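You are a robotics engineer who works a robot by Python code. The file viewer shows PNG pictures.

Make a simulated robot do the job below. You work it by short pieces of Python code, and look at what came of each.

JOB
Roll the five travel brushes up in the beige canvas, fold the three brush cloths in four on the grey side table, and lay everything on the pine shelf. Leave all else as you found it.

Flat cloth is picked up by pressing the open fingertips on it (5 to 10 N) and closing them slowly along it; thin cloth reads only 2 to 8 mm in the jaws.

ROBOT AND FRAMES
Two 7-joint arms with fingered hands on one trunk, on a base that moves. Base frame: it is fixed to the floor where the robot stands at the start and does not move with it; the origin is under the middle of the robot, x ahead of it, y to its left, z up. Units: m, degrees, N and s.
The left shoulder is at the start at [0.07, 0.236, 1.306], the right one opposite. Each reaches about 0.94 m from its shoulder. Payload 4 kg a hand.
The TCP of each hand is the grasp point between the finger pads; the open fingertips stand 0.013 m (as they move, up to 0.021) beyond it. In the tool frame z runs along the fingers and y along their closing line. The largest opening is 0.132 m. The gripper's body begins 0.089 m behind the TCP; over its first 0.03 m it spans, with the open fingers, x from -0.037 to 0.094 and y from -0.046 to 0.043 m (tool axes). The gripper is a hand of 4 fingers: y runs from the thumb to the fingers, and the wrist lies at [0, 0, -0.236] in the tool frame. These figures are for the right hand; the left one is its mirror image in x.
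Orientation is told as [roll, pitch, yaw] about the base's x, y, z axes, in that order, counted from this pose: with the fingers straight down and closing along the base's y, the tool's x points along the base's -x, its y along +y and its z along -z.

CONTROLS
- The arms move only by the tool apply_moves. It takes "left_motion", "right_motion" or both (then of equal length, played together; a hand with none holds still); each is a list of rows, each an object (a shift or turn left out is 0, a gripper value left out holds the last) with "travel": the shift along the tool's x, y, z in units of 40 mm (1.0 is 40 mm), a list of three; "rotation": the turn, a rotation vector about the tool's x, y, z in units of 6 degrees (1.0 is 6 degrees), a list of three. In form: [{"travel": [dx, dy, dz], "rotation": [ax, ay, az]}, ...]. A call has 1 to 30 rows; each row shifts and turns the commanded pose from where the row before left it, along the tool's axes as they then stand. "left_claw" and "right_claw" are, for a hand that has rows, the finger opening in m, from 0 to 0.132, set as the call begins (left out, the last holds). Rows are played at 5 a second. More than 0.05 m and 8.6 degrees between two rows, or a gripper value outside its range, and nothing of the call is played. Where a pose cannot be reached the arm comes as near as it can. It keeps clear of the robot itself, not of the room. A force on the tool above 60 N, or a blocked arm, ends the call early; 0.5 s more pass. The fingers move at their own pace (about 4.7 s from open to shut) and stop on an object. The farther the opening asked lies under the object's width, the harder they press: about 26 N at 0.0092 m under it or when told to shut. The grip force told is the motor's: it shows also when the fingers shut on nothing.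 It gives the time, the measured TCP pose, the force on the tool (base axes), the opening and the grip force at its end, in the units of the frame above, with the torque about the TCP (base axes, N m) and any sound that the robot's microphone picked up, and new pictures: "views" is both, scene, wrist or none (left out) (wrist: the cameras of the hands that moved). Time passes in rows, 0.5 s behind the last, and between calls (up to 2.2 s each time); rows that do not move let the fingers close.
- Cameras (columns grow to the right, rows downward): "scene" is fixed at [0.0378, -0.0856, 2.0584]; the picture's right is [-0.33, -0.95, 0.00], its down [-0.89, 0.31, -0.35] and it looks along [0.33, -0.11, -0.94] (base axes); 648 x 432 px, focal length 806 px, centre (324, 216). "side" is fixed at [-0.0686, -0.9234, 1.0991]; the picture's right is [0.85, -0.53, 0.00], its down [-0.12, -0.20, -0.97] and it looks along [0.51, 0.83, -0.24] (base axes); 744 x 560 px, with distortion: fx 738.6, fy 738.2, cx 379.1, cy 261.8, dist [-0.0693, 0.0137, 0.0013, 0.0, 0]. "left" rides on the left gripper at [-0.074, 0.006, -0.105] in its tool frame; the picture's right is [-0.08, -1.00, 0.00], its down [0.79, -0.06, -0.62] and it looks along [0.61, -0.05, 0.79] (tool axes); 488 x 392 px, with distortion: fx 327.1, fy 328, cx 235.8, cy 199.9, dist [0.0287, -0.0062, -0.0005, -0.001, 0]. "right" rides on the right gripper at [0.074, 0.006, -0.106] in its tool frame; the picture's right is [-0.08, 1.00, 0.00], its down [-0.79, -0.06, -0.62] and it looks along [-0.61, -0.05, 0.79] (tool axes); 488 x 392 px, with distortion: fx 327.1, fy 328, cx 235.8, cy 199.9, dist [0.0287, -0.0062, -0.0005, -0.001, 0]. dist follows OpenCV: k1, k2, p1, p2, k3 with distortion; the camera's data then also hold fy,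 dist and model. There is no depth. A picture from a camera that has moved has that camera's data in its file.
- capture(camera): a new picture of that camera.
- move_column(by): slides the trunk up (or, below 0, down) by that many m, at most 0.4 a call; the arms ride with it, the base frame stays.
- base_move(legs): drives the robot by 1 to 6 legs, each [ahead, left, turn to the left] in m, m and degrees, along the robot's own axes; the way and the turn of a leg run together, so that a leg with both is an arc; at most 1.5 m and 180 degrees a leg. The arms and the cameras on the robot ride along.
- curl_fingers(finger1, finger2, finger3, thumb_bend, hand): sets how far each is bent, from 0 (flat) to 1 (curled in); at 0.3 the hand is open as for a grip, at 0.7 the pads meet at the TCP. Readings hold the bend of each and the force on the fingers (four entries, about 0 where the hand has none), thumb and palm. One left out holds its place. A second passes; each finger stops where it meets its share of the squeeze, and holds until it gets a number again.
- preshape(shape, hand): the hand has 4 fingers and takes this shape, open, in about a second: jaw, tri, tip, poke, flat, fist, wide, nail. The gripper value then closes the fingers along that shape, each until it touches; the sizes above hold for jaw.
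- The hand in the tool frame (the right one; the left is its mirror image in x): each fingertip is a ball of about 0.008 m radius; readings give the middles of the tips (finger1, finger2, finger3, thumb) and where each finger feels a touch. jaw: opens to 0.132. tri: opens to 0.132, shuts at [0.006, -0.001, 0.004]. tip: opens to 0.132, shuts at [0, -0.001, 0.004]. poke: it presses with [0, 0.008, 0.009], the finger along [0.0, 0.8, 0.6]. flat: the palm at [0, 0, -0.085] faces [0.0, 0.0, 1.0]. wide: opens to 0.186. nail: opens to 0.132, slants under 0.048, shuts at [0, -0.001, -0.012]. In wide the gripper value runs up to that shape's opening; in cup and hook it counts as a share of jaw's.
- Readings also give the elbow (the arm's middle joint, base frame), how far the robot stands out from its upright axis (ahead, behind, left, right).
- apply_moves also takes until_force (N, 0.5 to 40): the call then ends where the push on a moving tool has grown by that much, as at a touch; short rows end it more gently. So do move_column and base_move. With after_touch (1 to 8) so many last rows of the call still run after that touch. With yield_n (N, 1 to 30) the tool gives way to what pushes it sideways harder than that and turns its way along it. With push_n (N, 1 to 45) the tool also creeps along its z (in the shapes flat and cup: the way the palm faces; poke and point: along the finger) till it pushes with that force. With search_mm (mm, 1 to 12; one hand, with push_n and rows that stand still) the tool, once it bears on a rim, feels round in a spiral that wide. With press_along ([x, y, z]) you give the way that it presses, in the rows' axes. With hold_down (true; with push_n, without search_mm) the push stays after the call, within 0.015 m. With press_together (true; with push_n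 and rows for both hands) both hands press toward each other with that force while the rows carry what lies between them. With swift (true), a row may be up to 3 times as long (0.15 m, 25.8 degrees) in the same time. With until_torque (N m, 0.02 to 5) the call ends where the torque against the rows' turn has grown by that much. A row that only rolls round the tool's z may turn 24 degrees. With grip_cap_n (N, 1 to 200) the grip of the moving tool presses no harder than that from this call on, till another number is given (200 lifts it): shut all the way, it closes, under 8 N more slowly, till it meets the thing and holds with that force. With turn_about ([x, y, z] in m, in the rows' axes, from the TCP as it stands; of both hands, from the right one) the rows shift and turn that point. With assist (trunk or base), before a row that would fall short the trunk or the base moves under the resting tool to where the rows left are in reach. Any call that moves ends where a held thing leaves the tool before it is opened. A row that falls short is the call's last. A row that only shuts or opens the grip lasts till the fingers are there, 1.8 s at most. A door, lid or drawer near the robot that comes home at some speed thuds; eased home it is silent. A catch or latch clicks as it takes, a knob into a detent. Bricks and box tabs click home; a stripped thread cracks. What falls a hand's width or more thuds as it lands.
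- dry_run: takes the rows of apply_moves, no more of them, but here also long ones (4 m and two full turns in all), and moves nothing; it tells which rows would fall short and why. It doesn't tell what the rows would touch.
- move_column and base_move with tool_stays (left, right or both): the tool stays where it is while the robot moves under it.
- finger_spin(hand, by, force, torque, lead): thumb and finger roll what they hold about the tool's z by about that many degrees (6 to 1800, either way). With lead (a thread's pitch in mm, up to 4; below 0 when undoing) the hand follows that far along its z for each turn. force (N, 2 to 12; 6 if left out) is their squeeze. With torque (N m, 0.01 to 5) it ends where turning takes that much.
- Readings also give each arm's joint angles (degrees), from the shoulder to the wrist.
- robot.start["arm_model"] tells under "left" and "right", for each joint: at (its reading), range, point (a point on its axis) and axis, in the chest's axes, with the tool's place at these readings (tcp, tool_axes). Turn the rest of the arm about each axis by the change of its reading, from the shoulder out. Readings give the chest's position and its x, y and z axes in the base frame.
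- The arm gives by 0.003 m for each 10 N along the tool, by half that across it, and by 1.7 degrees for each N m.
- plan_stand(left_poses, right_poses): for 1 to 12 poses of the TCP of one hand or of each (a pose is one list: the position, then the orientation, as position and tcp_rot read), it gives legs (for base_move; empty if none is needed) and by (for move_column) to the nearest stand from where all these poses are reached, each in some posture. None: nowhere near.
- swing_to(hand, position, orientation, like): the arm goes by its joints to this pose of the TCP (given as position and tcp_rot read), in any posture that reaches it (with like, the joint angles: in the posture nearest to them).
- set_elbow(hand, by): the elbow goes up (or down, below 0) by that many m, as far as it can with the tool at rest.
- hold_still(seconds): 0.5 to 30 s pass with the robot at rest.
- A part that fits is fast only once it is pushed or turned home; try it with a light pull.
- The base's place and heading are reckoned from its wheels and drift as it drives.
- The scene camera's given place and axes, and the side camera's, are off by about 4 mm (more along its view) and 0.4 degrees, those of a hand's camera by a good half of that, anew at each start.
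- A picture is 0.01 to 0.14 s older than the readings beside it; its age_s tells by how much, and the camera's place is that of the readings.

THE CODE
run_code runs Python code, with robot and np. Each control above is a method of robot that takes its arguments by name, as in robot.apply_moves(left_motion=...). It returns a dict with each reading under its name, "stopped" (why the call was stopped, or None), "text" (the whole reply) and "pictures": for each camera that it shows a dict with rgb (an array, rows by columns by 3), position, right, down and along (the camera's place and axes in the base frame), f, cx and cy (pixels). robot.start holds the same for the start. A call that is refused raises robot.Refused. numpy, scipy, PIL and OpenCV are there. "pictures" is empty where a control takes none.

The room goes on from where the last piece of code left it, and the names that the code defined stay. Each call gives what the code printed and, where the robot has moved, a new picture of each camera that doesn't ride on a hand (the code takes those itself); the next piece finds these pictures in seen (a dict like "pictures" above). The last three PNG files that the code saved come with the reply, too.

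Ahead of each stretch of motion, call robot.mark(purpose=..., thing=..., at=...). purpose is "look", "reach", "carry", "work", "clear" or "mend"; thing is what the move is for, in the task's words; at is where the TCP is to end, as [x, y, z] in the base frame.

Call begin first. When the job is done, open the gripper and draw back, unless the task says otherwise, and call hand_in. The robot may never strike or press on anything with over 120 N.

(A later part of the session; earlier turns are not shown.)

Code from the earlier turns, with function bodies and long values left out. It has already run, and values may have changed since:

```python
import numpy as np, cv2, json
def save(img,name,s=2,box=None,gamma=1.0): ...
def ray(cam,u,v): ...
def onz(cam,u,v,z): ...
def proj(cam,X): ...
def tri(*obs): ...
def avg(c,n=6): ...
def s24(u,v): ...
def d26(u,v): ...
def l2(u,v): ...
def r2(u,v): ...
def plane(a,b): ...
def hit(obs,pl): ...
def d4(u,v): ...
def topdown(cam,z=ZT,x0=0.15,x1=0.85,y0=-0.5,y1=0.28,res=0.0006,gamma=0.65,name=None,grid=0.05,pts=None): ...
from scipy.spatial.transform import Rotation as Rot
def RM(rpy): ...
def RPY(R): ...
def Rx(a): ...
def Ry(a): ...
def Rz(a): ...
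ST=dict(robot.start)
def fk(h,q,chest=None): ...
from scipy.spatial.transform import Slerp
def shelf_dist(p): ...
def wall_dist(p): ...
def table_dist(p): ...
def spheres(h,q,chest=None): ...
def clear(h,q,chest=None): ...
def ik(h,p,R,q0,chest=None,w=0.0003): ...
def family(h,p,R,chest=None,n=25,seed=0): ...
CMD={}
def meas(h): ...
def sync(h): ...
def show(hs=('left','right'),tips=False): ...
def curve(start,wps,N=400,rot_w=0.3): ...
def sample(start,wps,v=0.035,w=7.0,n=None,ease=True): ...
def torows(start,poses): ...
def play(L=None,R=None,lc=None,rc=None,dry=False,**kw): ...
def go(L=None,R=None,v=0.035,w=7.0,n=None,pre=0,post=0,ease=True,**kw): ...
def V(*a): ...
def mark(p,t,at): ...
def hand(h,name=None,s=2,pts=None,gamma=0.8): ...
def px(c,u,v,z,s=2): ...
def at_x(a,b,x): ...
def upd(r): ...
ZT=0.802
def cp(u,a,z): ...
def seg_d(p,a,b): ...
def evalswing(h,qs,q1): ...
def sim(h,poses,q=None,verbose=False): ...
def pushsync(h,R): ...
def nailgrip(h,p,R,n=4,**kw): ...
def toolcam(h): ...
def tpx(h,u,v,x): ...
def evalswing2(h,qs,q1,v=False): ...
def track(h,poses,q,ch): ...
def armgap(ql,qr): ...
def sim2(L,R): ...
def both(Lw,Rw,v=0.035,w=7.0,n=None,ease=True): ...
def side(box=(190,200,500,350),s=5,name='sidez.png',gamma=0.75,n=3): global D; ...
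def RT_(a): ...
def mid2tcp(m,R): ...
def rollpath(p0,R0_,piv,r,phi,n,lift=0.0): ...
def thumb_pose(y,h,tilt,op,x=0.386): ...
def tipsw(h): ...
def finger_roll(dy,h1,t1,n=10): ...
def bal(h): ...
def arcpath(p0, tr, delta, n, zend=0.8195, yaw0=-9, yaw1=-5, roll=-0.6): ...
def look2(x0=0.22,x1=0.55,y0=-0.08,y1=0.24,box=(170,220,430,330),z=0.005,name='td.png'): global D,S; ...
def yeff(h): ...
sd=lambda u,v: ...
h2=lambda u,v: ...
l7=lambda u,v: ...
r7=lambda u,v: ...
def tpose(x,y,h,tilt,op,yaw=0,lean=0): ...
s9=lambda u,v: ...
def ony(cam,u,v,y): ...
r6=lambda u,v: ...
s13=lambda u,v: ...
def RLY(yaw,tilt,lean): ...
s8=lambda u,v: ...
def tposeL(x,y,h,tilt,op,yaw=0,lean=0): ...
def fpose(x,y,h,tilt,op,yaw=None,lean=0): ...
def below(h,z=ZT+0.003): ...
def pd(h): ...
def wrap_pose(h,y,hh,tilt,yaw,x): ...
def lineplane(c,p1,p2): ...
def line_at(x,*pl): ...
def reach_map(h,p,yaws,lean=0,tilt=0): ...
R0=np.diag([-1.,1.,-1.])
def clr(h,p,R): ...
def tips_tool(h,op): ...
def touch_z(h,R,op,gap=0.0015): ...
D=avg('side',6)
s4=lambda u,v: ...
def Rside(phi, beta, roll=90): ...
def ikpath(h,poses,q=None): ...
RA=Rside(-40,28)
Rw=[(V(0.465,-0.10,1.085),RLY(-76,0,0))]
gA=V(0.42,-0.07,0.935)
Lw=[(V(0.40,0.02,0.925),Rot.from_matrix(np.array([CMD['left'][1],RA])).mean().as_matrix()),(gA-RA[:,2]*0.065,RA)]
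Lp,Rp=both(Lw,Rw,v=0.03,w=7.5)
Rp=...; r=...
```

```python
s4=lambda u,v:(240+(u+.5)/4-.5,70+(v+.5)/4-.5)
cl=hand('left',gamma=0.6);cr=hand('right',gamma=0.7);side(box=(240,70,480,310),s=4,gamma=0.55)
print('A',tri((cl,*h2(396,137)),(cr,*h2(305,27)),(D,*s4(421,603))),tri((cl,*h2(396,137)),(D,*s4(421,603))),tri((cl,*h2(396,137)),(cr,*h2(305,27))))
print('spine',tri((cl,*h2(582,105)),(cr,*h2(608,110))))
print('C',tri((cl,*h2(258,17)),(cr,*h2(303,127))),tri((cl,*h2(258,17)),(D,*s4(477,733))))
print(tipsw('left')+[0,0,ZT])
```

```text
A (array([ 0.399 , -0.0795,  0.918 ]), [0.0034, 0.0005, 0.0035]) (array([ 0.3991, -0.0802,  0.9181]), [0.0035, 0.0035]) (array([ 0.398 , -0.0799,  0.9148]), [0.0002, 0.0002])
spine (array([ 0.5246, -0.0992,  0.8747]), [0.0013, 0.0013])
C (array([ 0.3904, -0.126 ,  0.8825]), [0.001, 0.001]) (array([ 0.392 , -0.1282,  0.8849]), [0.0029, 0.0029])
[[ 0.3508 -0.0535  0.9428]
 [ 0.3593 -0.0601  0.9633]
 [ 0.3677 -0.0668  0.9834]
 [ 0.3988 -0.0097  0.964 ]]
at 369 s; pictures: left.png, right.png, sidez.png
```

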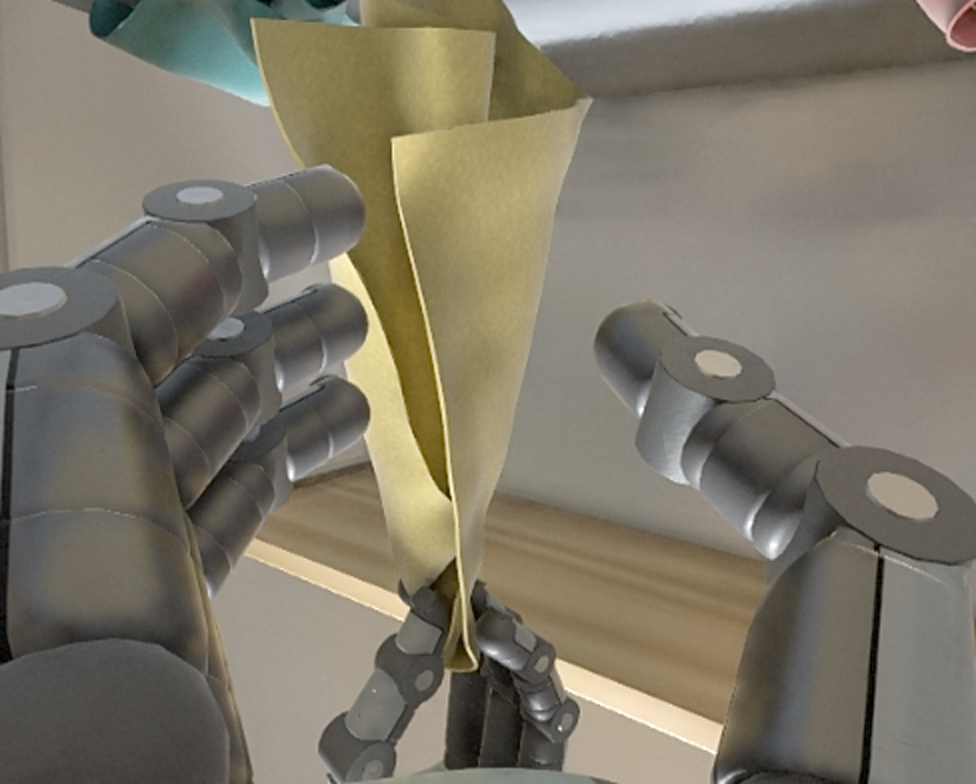

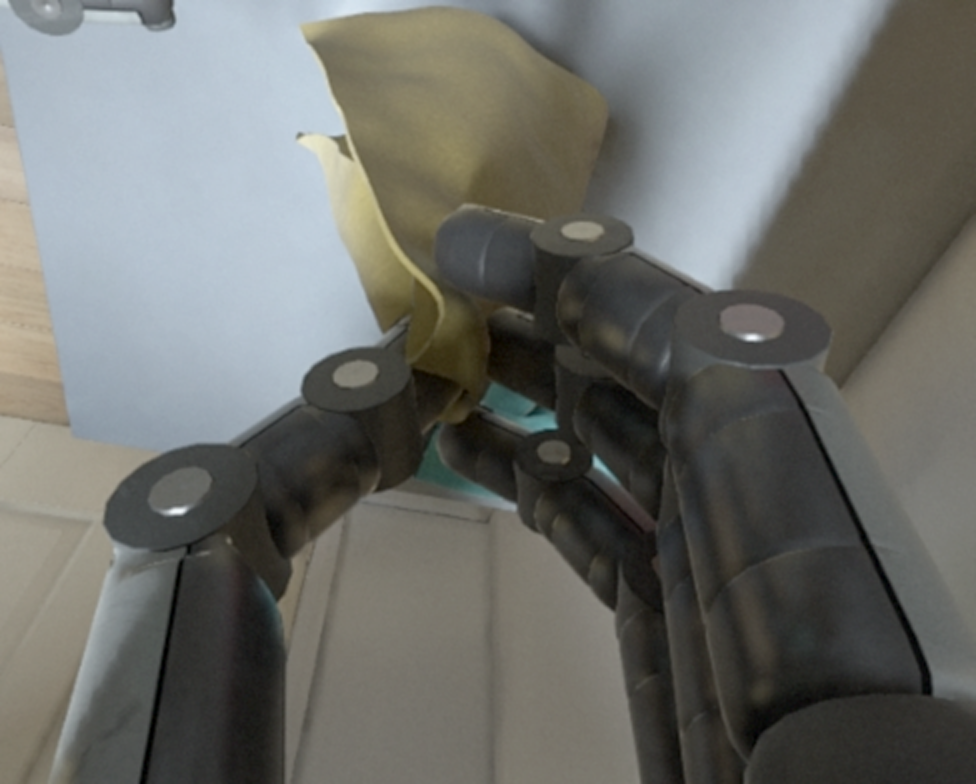

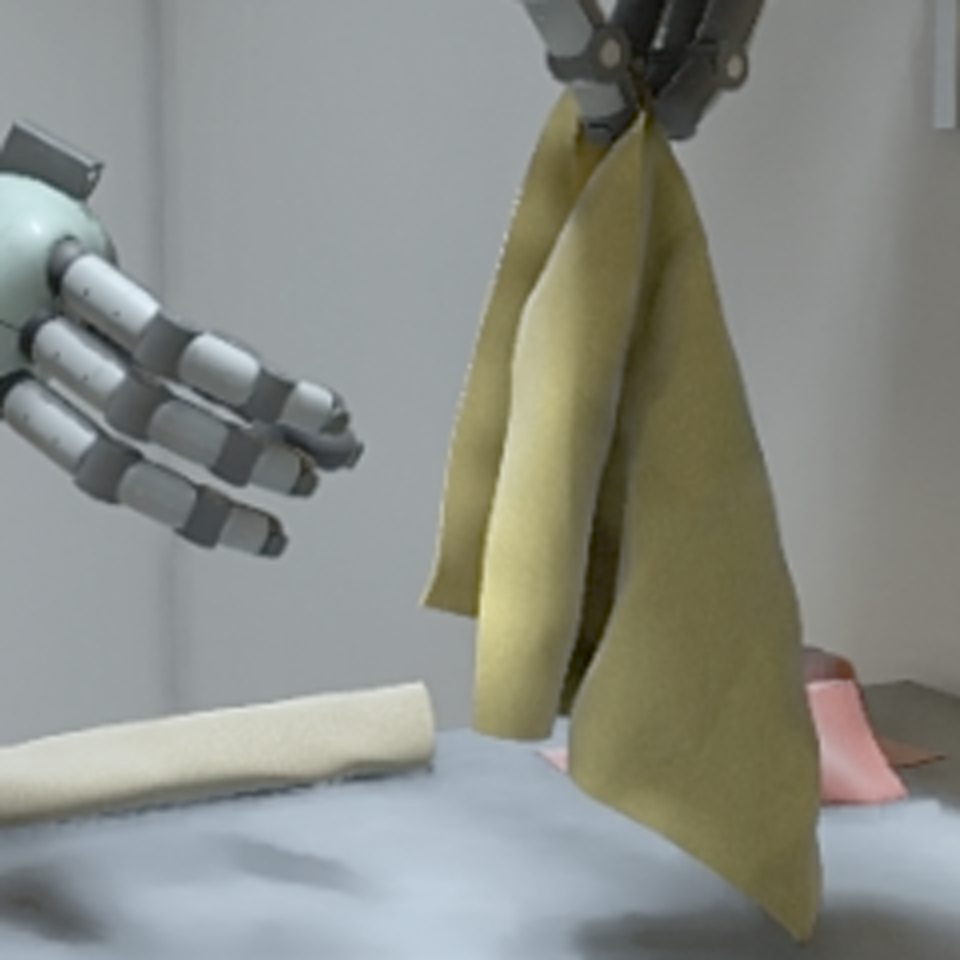

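```python
gA=V(0.4165,-0.0745,0.931)
mark('reach','second corner of the yellow cloth',gA)
r=go(L=[(gA,RA)],n=6,lc=0.04)
r=play(L=[CMD['left']]*9,lc=0,grip_cap_n=8)
show(tips=True);print(pd('left'))
cl=hand('left',gamma=0.6);side(box=(240,70,480,310),s=4,gamma=0.55)
```

```text
t 375.1 stopped None chest z 1.3041
left [0.4162, -0.0747, 0.931] [0.8, 62.1, 140.8] F [0.2, 1.3, -1.1] open 0.0 grip 8.3 ff [0.1, 0.0, 0.0, 0.0, 0.0, 0.0] q [35.4, 33.9, -99.7, 127.3, 42.3, -50.1, -64.1] cmd-meas [0.3 0.2 0. ] {'shelf': 0.231, 'wall': 0.412, 'table': 0.093}
   tips [[-0.0235, -0.0038, 0.0041], [-0.0005, 0.0077, 0.0074], [0.0221, -0.0038, 0.0031], [0.0002, -0.0094, 0.0044]] bend [0.75, 0.69, 0.75, 0.7]
right [0.4638, -0.1005, 1.0826] [0.2, -0.4, -76.3] F [0.5, 0.0, -0.2] open 0.0 grip 3.8 ff [0.1, 0.0, 0.1, 0.1, 0.0, 0.0] q [120.2, 26.1, -110.3, 114.7, -73.2, 21.3, 163.3] cmd-meas [1.2 0.5 2.4] {'shelf': 0.057, 'wall': 0.285, 'table': 0.345}
   tips [[0.0232, 0.0019, 0.0045], [0.0006, 0.0067, 0.0073], [-0.023, -0.0016, 0.0043], [-0.0001, -0.0102, 0.0037]] bend [0.72, 0.7, 0.74, 0.7]
0.0171
at 375 s; pictures: scene, side, left.png, sidez.png
```

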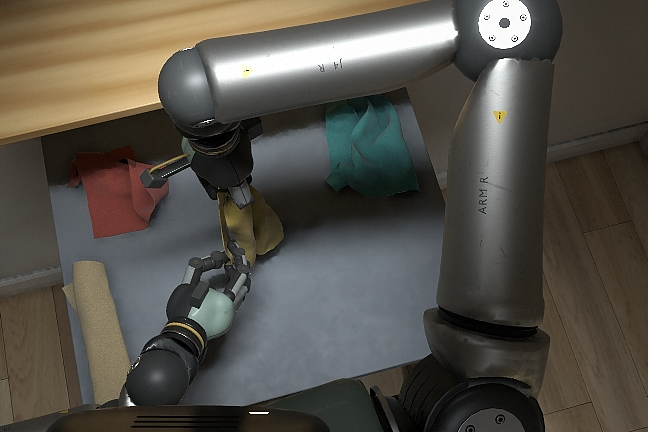

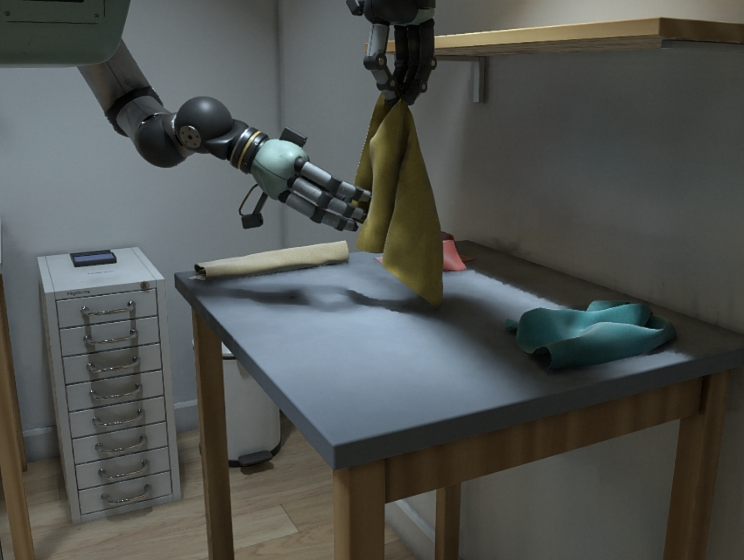

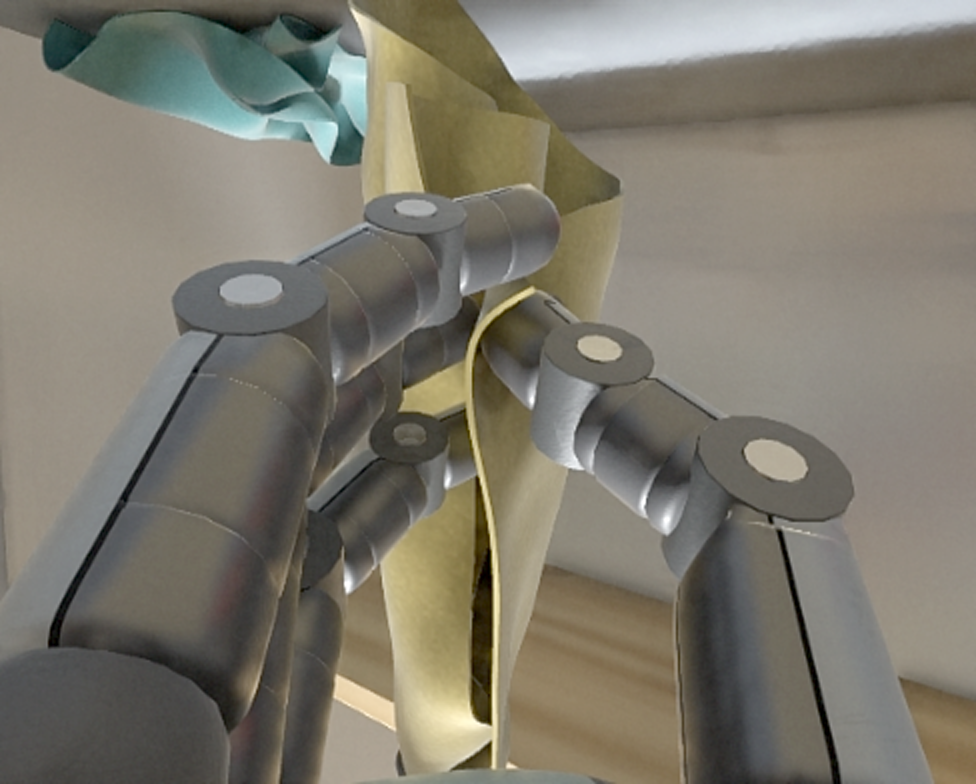

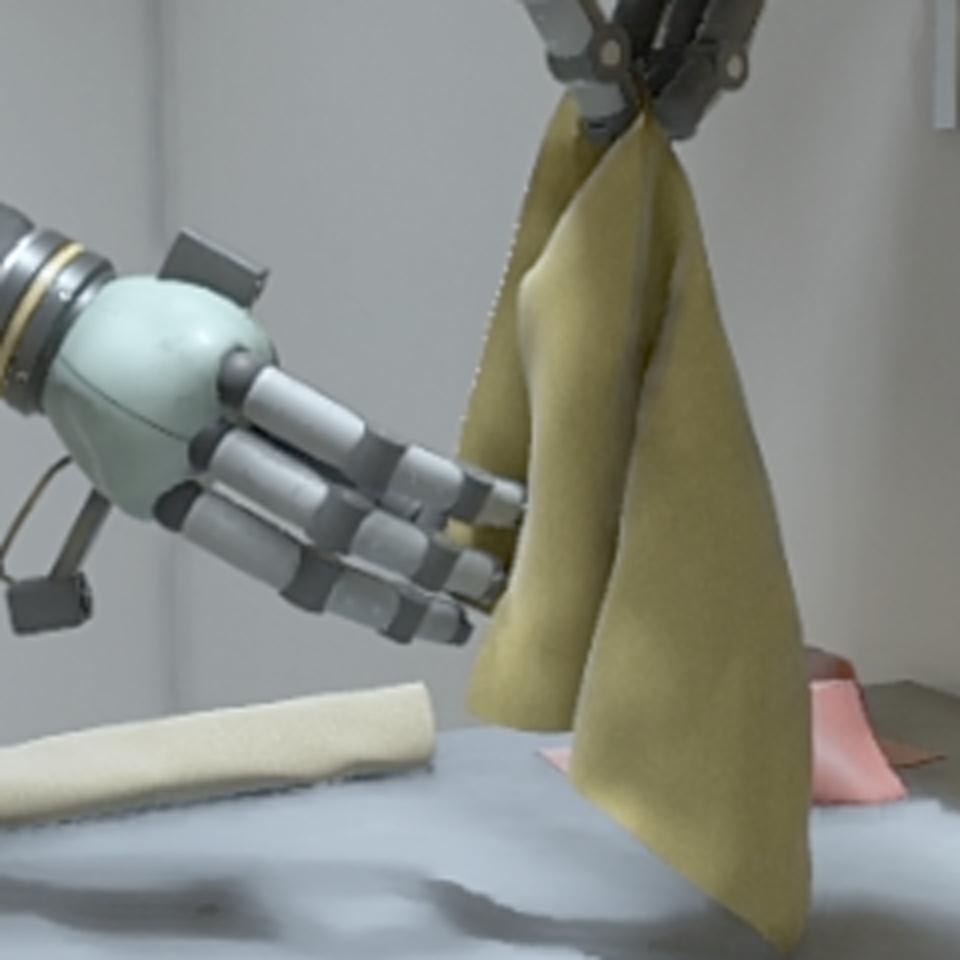

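```python
PP=V(0,-0.001,0.004)
def pin(h): p,R=CMD[h];return p+R@PP
def slerp(Ra,Rb,t): return Slerp([0,1],Rot.from_matrix(np.array([Ra,Rb])))(t).as_matrix()
def ease_(t): return 0.6*t*t*(3-2*t)+0.4*t
def swing_pair(PR1,RL1,RR1,d1,dist,n,dip=0.012):
    a0,b0=pin('right'),pin('left');d0=b0-a0;l0=np.linalg.norm(d0);d0/=l0;d1=d1/np.linalg.norm(d1)
    ang=np.arccos(d0@d1);Lp=[];Rp=[]
    for i in range(1,n+1):
        t=ease_(i/n);d=(np.sin((1-t)*ang)*d0+np.sin(t*ang)*d1)/np.sin(ang)
        l=l0+(dist-l0)*t-dip*np.sin(np.pi*t)
        a=a0+(PR1-a0)*t;Ra=slerp(CMD['right'][1],RR1,t);Rb=slerp(CMD['left'][1],RL1,t)
        Rp.append((a-Ra@PP,Ra));Lp.append((a+d*l-Rb@PP,Rb))
    return Lp,Rp
Lp,Rp=swing_pair(V(0.37,-0.19,1.05),RLY(90,0,0),RLY(0,10,0),V(0,1,0),0.153,18)
sim2(Lp,Rp);r=play(Lp,Rp,dry=True)
```

```text
gap 0.076 shelf 0.055 table 0.097 err 0.0 [106.   6. -93. 115. -82.  14.  19.] [ 124.   55. -118.  139.  -66.   15.   83.]
every row is in reach
left fingertips at the last pose, as now bent (base frame): [[0.373, -0.013, 1.05], [0.362, -0.037, 1.047], [0.373, -0.059, 1.051], [0.378, -0.036, 1.049]]
right fingertips at the last pose, as now bent (base frame): [[0.346, -0.187, 1.048], [0.369, -0.182, 1.046], [0.392, -0.191, 1.047], [0.369, -0.199, 1.046]]
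at 375 s; pictures: scene, side
```

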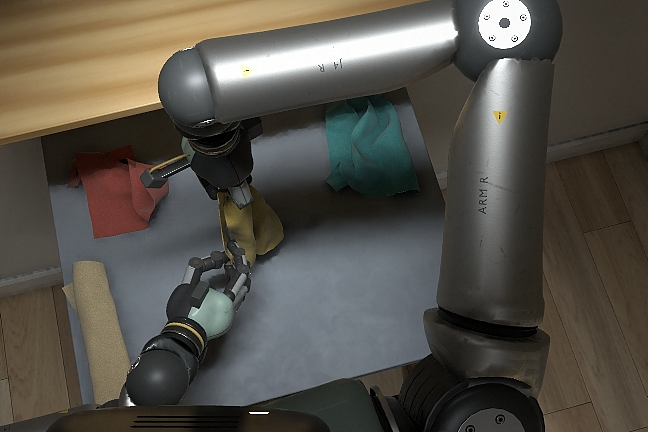

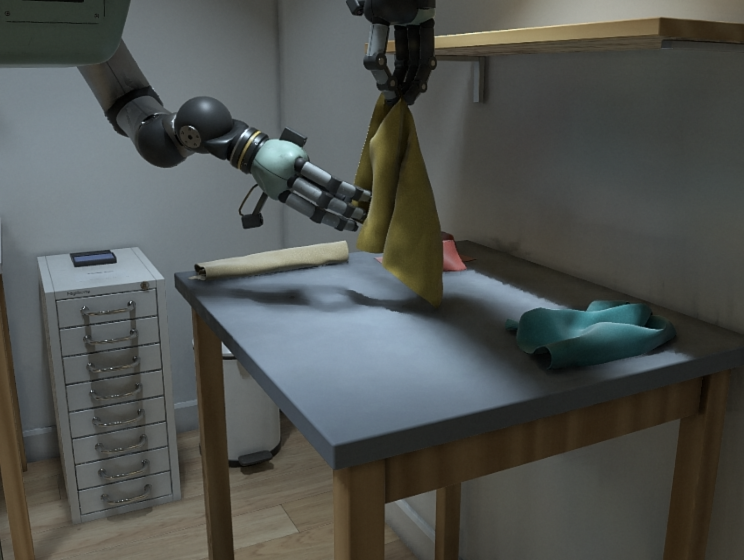

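```python
Lp,Rp=swing_pair(V(0.37,-0.19,1.06),RLY(90,0,0),RLY(0,10,0),V(0,1,0),0.149,18)
for i in range(18):
    dz=V(0,0,0.022*np.sin(np.pi*ease_((i+1)/18)));Lp[i]=(Lp[i][0]+dz,Lp[i][1]);Rp[i]=(Rp[i][0]+dz,Rp[i][1])
sim2(Lp,Rp)
mark('work','spread the yellow cloth',Lp[-1][0])
r=play(Lp+[Lp[-1]]*2,Rp+[Rp[-1]]*2,grip_cap_n=9)
show();print(pd('left'),pd('right'))
cl=hand('left',gamma=0.6);cr=hand('right',gamma=0.7);side(box=(220,70,460,310),s=4,gamma=0.55)
```

```text
gap 0.072 shelf 0.056 table 0.099 err 0.0 [107.   6. -93. 114. -82.  15.  19.] [ 125.   56. -116.  139.  -67.   17.   83.]
t 380.5 stopped None chest z 1.3053
left [0.3692, -0.0403, 1.0641] [0.0, 0.3, 90.3] F [-0.6, 0.2, -0.5] open 0.0 grip 8.6 ff [0.0, 0.1, 0.0, 0.0, 0.0, 0.0] q [117.9, 5.5, -102.7, 117.6, -67.8, 19.8, 23.3] cmd-meas [-0.2 -0.7 -0.1] {'shelf': 0.152, 'wall': 0.376, 'table': 0.325}
right [0.369, -0.1898, 1.061] [9.8, -0.1, 0.0] F [0.2, 0.8, 0.0] open 0.0 grip 3.7 ff [0.1, 0.1, 0.0, 0.0, 0.0, 0.0] q [125.0, 55.0, -116.2, 140.0, -67.1, 15.8, 84.9] cmd-meas [1.  0.1 3.1] {'shelf': 0.139, 'wall': 0.371, 'table': 0.321}
0.0171 0.0182
at 382 s; pictures: scene, side, left.png, right.png, sidez.png
```

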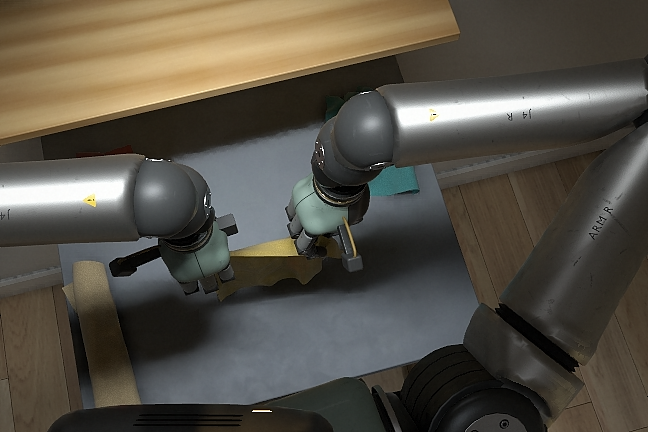

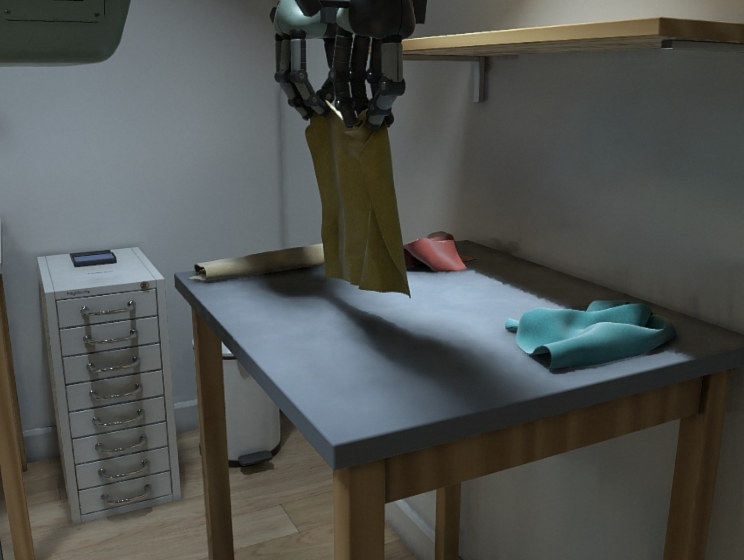

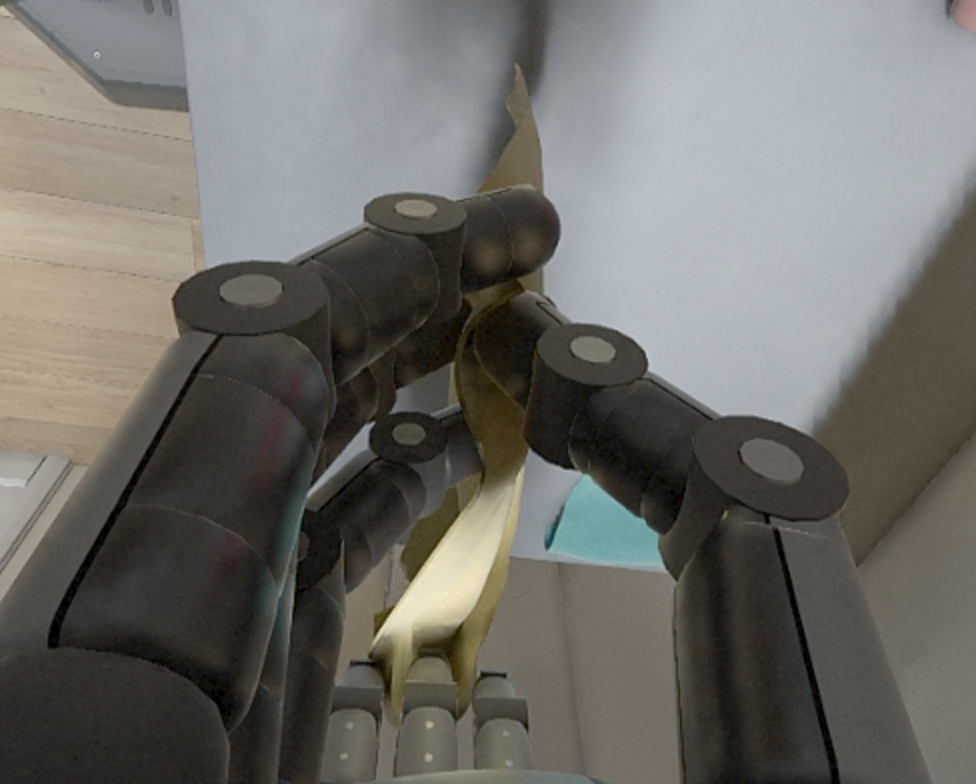

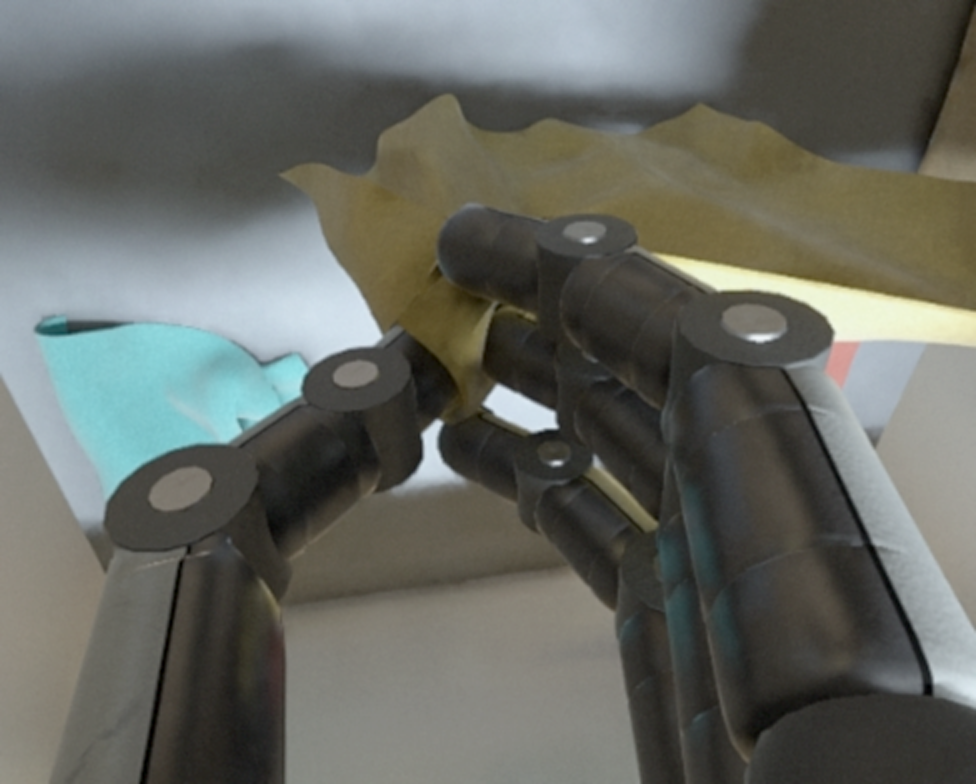

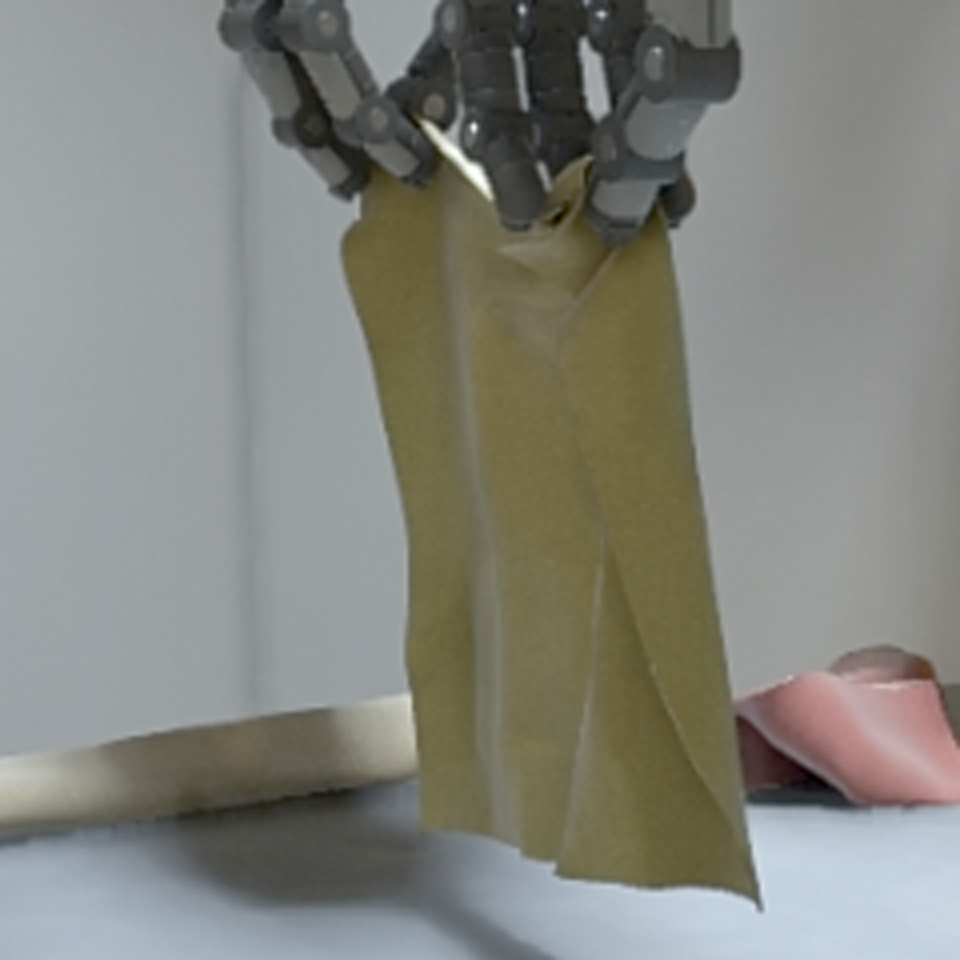

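```python
s4=lambda u,v:(220+(u+.5)/4-.5,70+(v+.5)/4-.5)
print('BL',tri((cl,*h2(517,65)),(D,*s4(422,828))))
print('BR',tri((cr,*h2(280,175)),(D,*s4(761,908))))
for uv in ((450,95),(510,133),(550,120),(640,135),(700,103),(830,160),(970,180)): print(uv,px(cr,*uv,0.845))
S=avg('scene',6);save(S['rgb'],'sz.png',7,box=(190,215,370,315),gamma=0.5)
print(pin('left'),pin('right'),tipsw('left'),tipsw('right'))
```

```text
BL (array([ 0.3909, -0.0326,  0.8344]), [0.0027, 0.0027])
BR (array([ 0.392 , -0.2451,  0.8582]), [0.001, 0.001])
(450, 95) [ 0.3698 -0.1627  0.845 ]
(510, 133) [ 0.3898 -0.1354  0.845 ]
(550, 120) [ 0.3864 -0.1156  0.845 ]
(640, 135) [ 0.3992 -0.0695  0.845 ]
(700, 103) [ 0.388  -0.0399  0.845 ]
(830, 160) [0.4264 0.0385 0.845 ]
(970, 180) [0.4503 0.1291 0.845 ]
[ 0.37  -0.041  1.06 ] [ 0.37 -0.19  1.06] [[ 0.3729 -0.0168  0.2579]
 [ 0.3599 -0.0408  0.2551]
 [ 0.3731 -0.0624  0.2591]
 [ 0.377  -0.0403  0.2579]] [[ 0.3459 -0.1856  0.2548]
 [ 0.3681 -0.1807  0.2536]
 [ 0.392  -0.1906  0.2545]
 [ 0.3691 -0.1992  0.2536]]
at 382 s; pictures: sz.png
```

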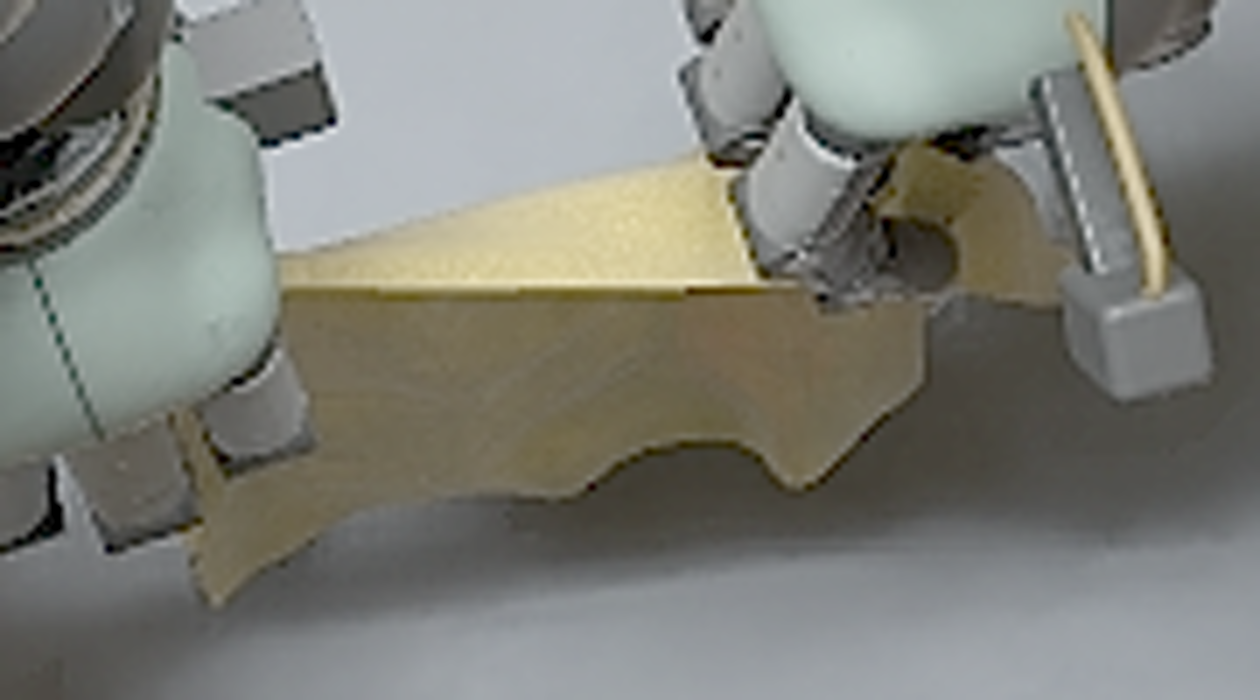

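```python
def RsideR(phi,beta,roll=90): return Rz(phi-90)@Rx(90-beta)@Rz(roll)@R0
RBs=RsideR(65,28)
Lw=[(V(0.40,-0.06,1.125),RLY(90,5,0))]
Rw=[(V(0.385,-0.185,1.03),RLY(8,18,0))]
Lp=sample(CMD['left'],Lw,n=7);Rp=sample(CMD['right'],Rw,n=7)
print([round(np.linalg.norm((a[0]+a[1]@PP)-(b[0]+b[1]@PP)),3) for a,b in zip(Lp,Rp)])
Rw=[(V(0.39,-0.165,1.02),RLY(8,20,0))]
Rp=sample(CMD['right'],Rw,n=7)
print([round(np.linalg.norm((a[0]+a[1]@PP)-(b[0]+b[1]@PP)),3) for a,b in zip(Lp,Rp)])
Rp2=[Rp[-1]]*3+sample(Rp[-1],[(V(0.385,-0.195,1.0),slerp(Rp[-1][1],RBs,0.3)),(V(0.385,-0.185,0.96),RBs)],v=0.03,w=7.5)
Lp2=[Lp[-1]]*len(Rp2);print(len(Rp2))
sim2(Lp+Lp2,Rp+Rp2);r=play(Lp+Lp2,Rp+Rp2,dry=True)
```

```text
[np.float64(0.147), np.float64(0.145), np.float64(0.145), np.float64(0.146), np.float64(0.15), np.float64(0.155), np.float64(0.158)]
[np.float64(0.146), np.float64(0.141), np.float64(0.138), np.float64(0.138), np.float64(0.141), np.float64(0.145), np.float64(0.149)]
15
gap 0.068 shelf 0.108 table 0.121 err 0.0 [ 123.    3. -102.  103.  -71.   34.   12.] [  96.   90. -142.  130.   -4.   13.  -41.]
every row is in reach
left fingertips at the last pose, as now bent (base frame): [[0.403, -0.036, 1.121], [0.39, -0.059, 1.119], [0.403, -0.082, 1.122], [0.407, -0.059, 1.121]]
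right fingertips at the last pose, as now bent (base frame): [[0.378, -0.19, 0.935], [0.379, -0.177, 0.954], [0.391, -0.173, 0.976], [0.394, -0.187, 0.956]]
at 382 s; pictures: scene, side
```

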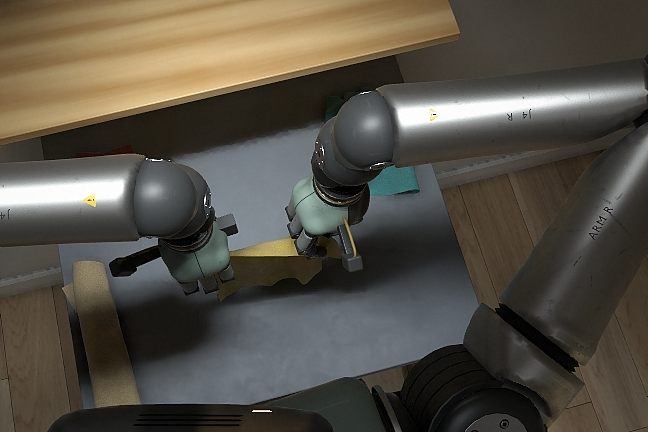

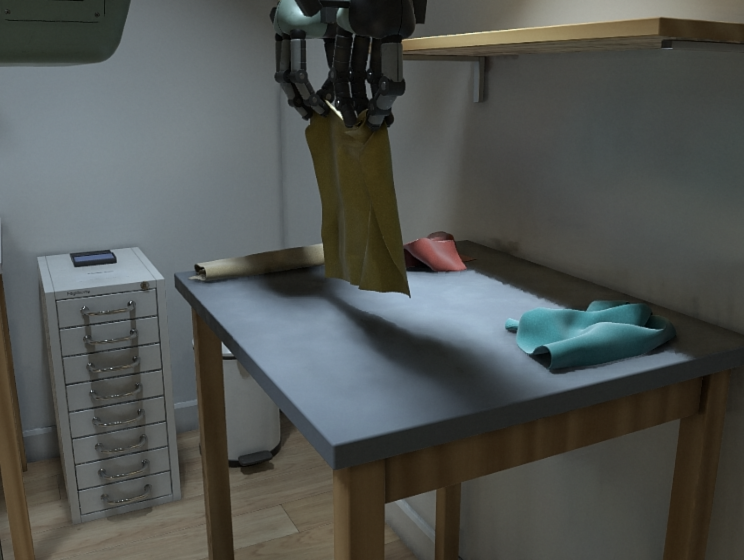

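```python
mark('work','spread the yellow cloth',Rp[-1][0])
r=play(Lp,Rp)
mark('reach','corner tip of the yellow cloth',Rp2[-1][0])
r=play(R=Rp2,rc=0.046)
show();print(pd('left'))
cl=hand('left',gamma=0.6);cr=hand('right',gamma=0.7);side(box=(220,50,480,330),s=4,gamma=0.55)
```

```text
t 387.7 stopped None chest z 1.3054
left [0.3998, -0.0591, 1.1247] [4.7, 0.1, 90.0] F [0.0, 1.2, -0.2] open 0.0 grip 8.8 ff [0.0, 0.0, 0.0, 0.0, 0.0, 0.0] q [125.3, 3.6, -104.2, 105.3, -67.2, 35.2, 13.9] cmd-meas [ 0.2 -0.9  0.3] {'shelf': 0.127, 'wall': 0.336, 'table': 0.386}
right [0.3836, -0.1859, 0.9572] [-0.6, -61.9, 65.1] F [0.2, 0.2, -0.3] open 0.0462 grip 0.1 ff [0.1, 0.1, 0.1, 0.0, 0.1, 0.0] q [91.8, 90.0, -137.9, 130.9, -3.0, 11.8, -41.7] cmd-meas [1.4 0.9 2.8] {'shelf': 0.201, 'wall': 0.393, 'table': 0.12}
0.0158
at 389 s; pictures: scene, side, left.png, right.png, sidez.png
```

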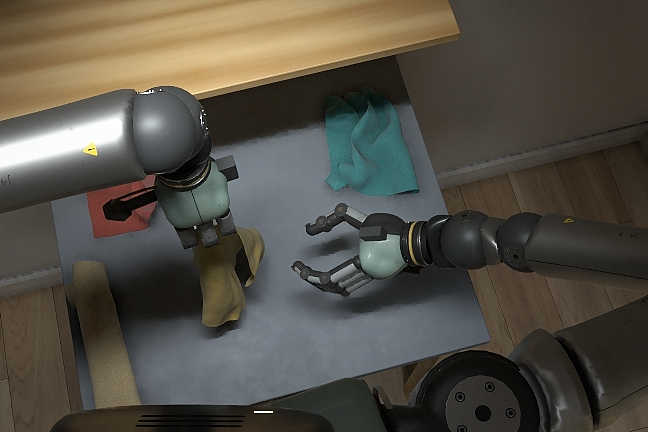

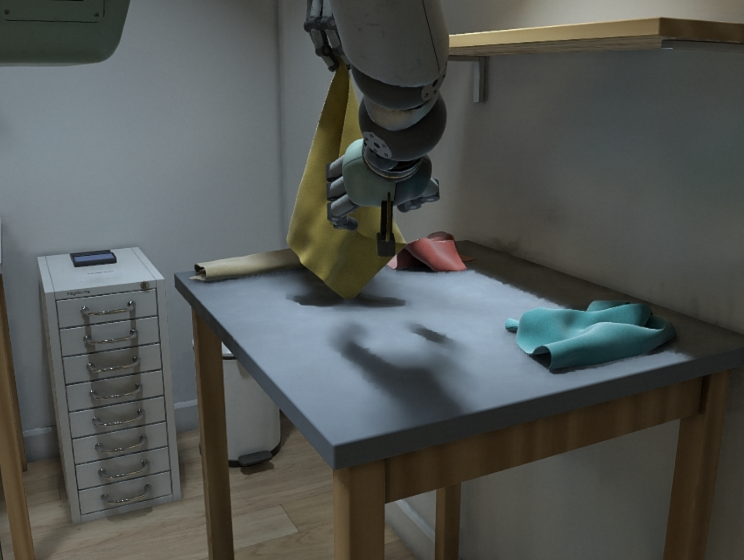

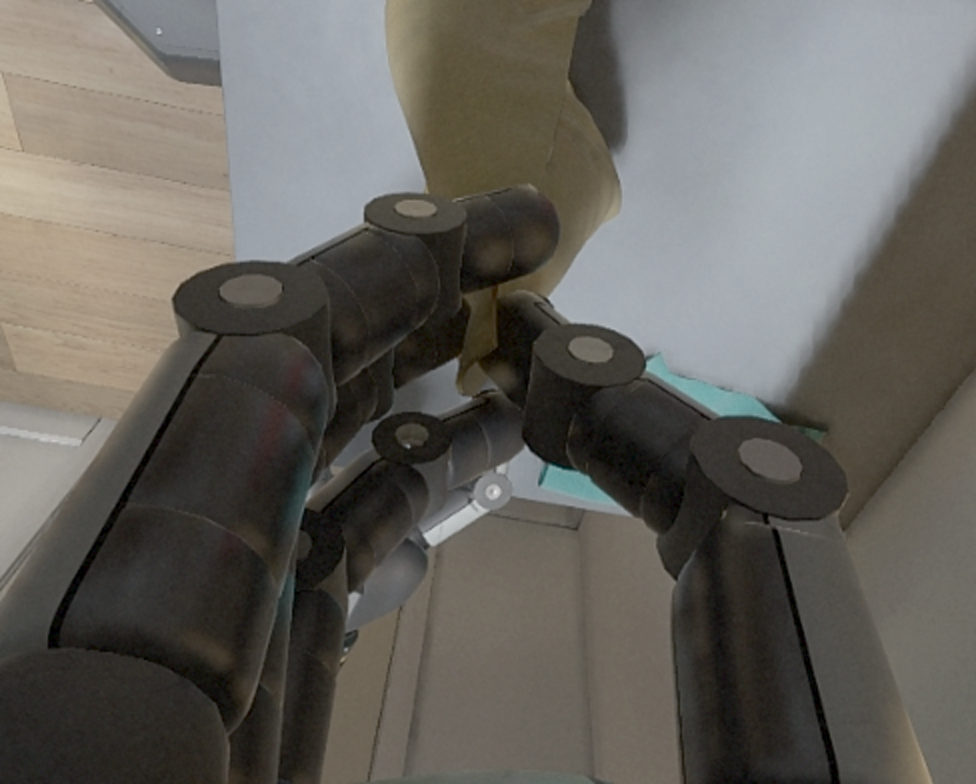

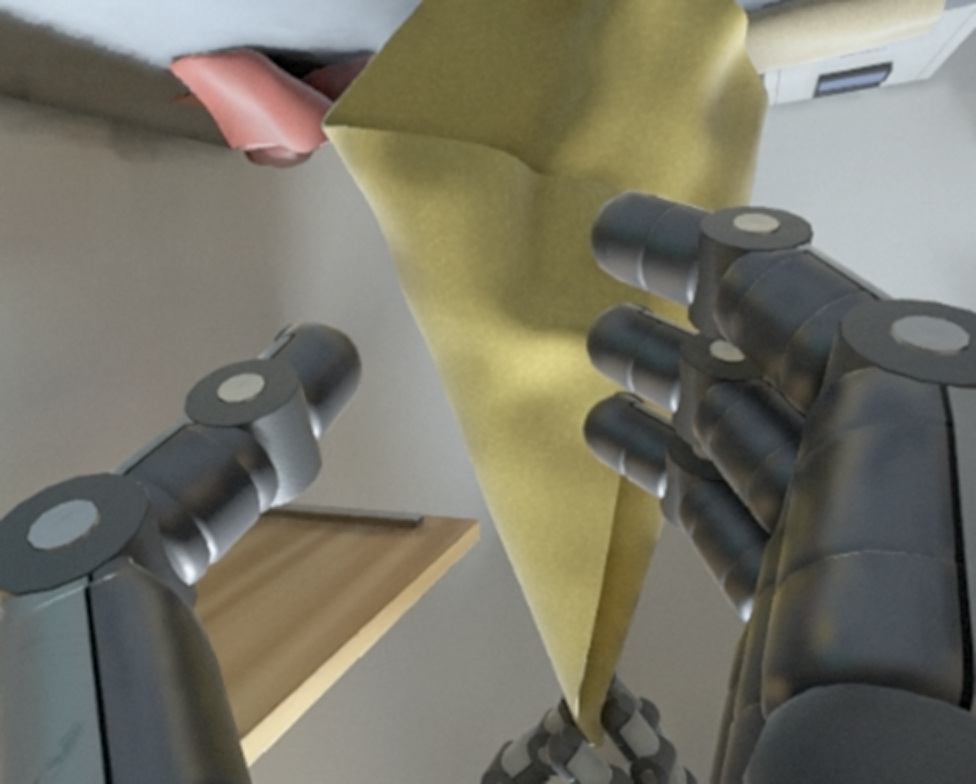

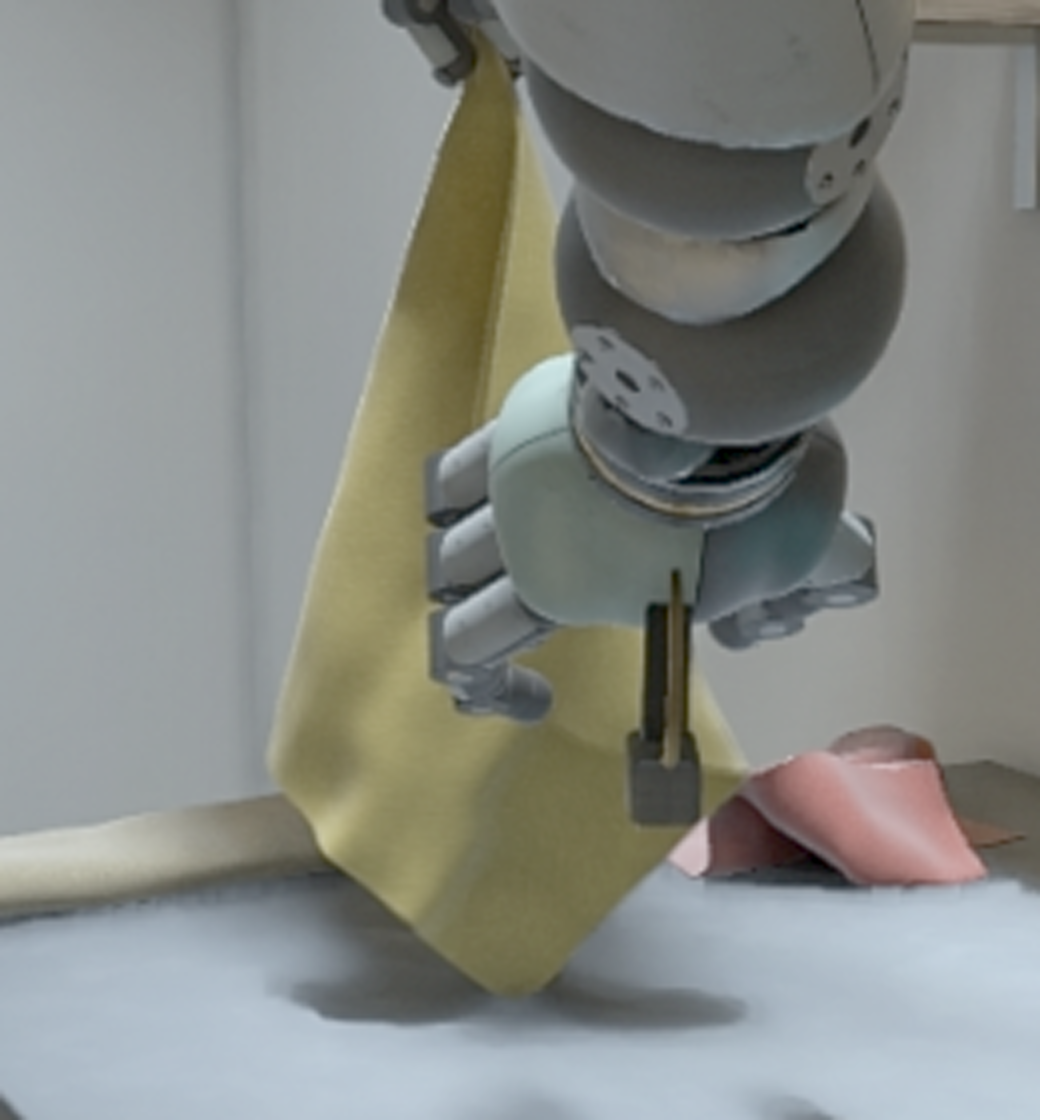

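```python
cr=avg('right',6);S=avg('scene',8);cl=avg('left',4)
save(cr['rgb'],'rz.png',4,box=(150,0,400,260),gamma=0.7)
save(S['rgb'],'sz.png',9,box=(180,215,290,335),gamma=0.45)
save(cl['rgb'],'lz.png',5,box=(170,0,330,210),gamma=0.5)
show(['left'],True)
```

```text
t 387.7 stopped None chest z 1.3054
left [0.3998, -0.0591, 1.1247] [4.7, 0.1, 90.0] F [0.0, 1.2, -0.2] open 0.0 grip 8.8 ff [0.0, 0.0, 0.0, 0.0, 0.0, 0.0] q [125.3, 3.6, -104.2, 105.3, -67.2, 35.2, 13.9] cmd-meas [ 0.2 -0.9  0.3] {'shelf': 0.127, 'wall': 0.336, 'table': 0.386}
   tips [[-0.0235, -0.0038, 0.0041], [-0.0003, 0.0088, 0.008], [0.0226, -0.0054, 0.0027], [-0.0007, -0.007, 0.0041]] bend [0.75, 0.68, 0.75, 0.7]
at 391 s; pictures: rz.png, sz.png, lz.png
```

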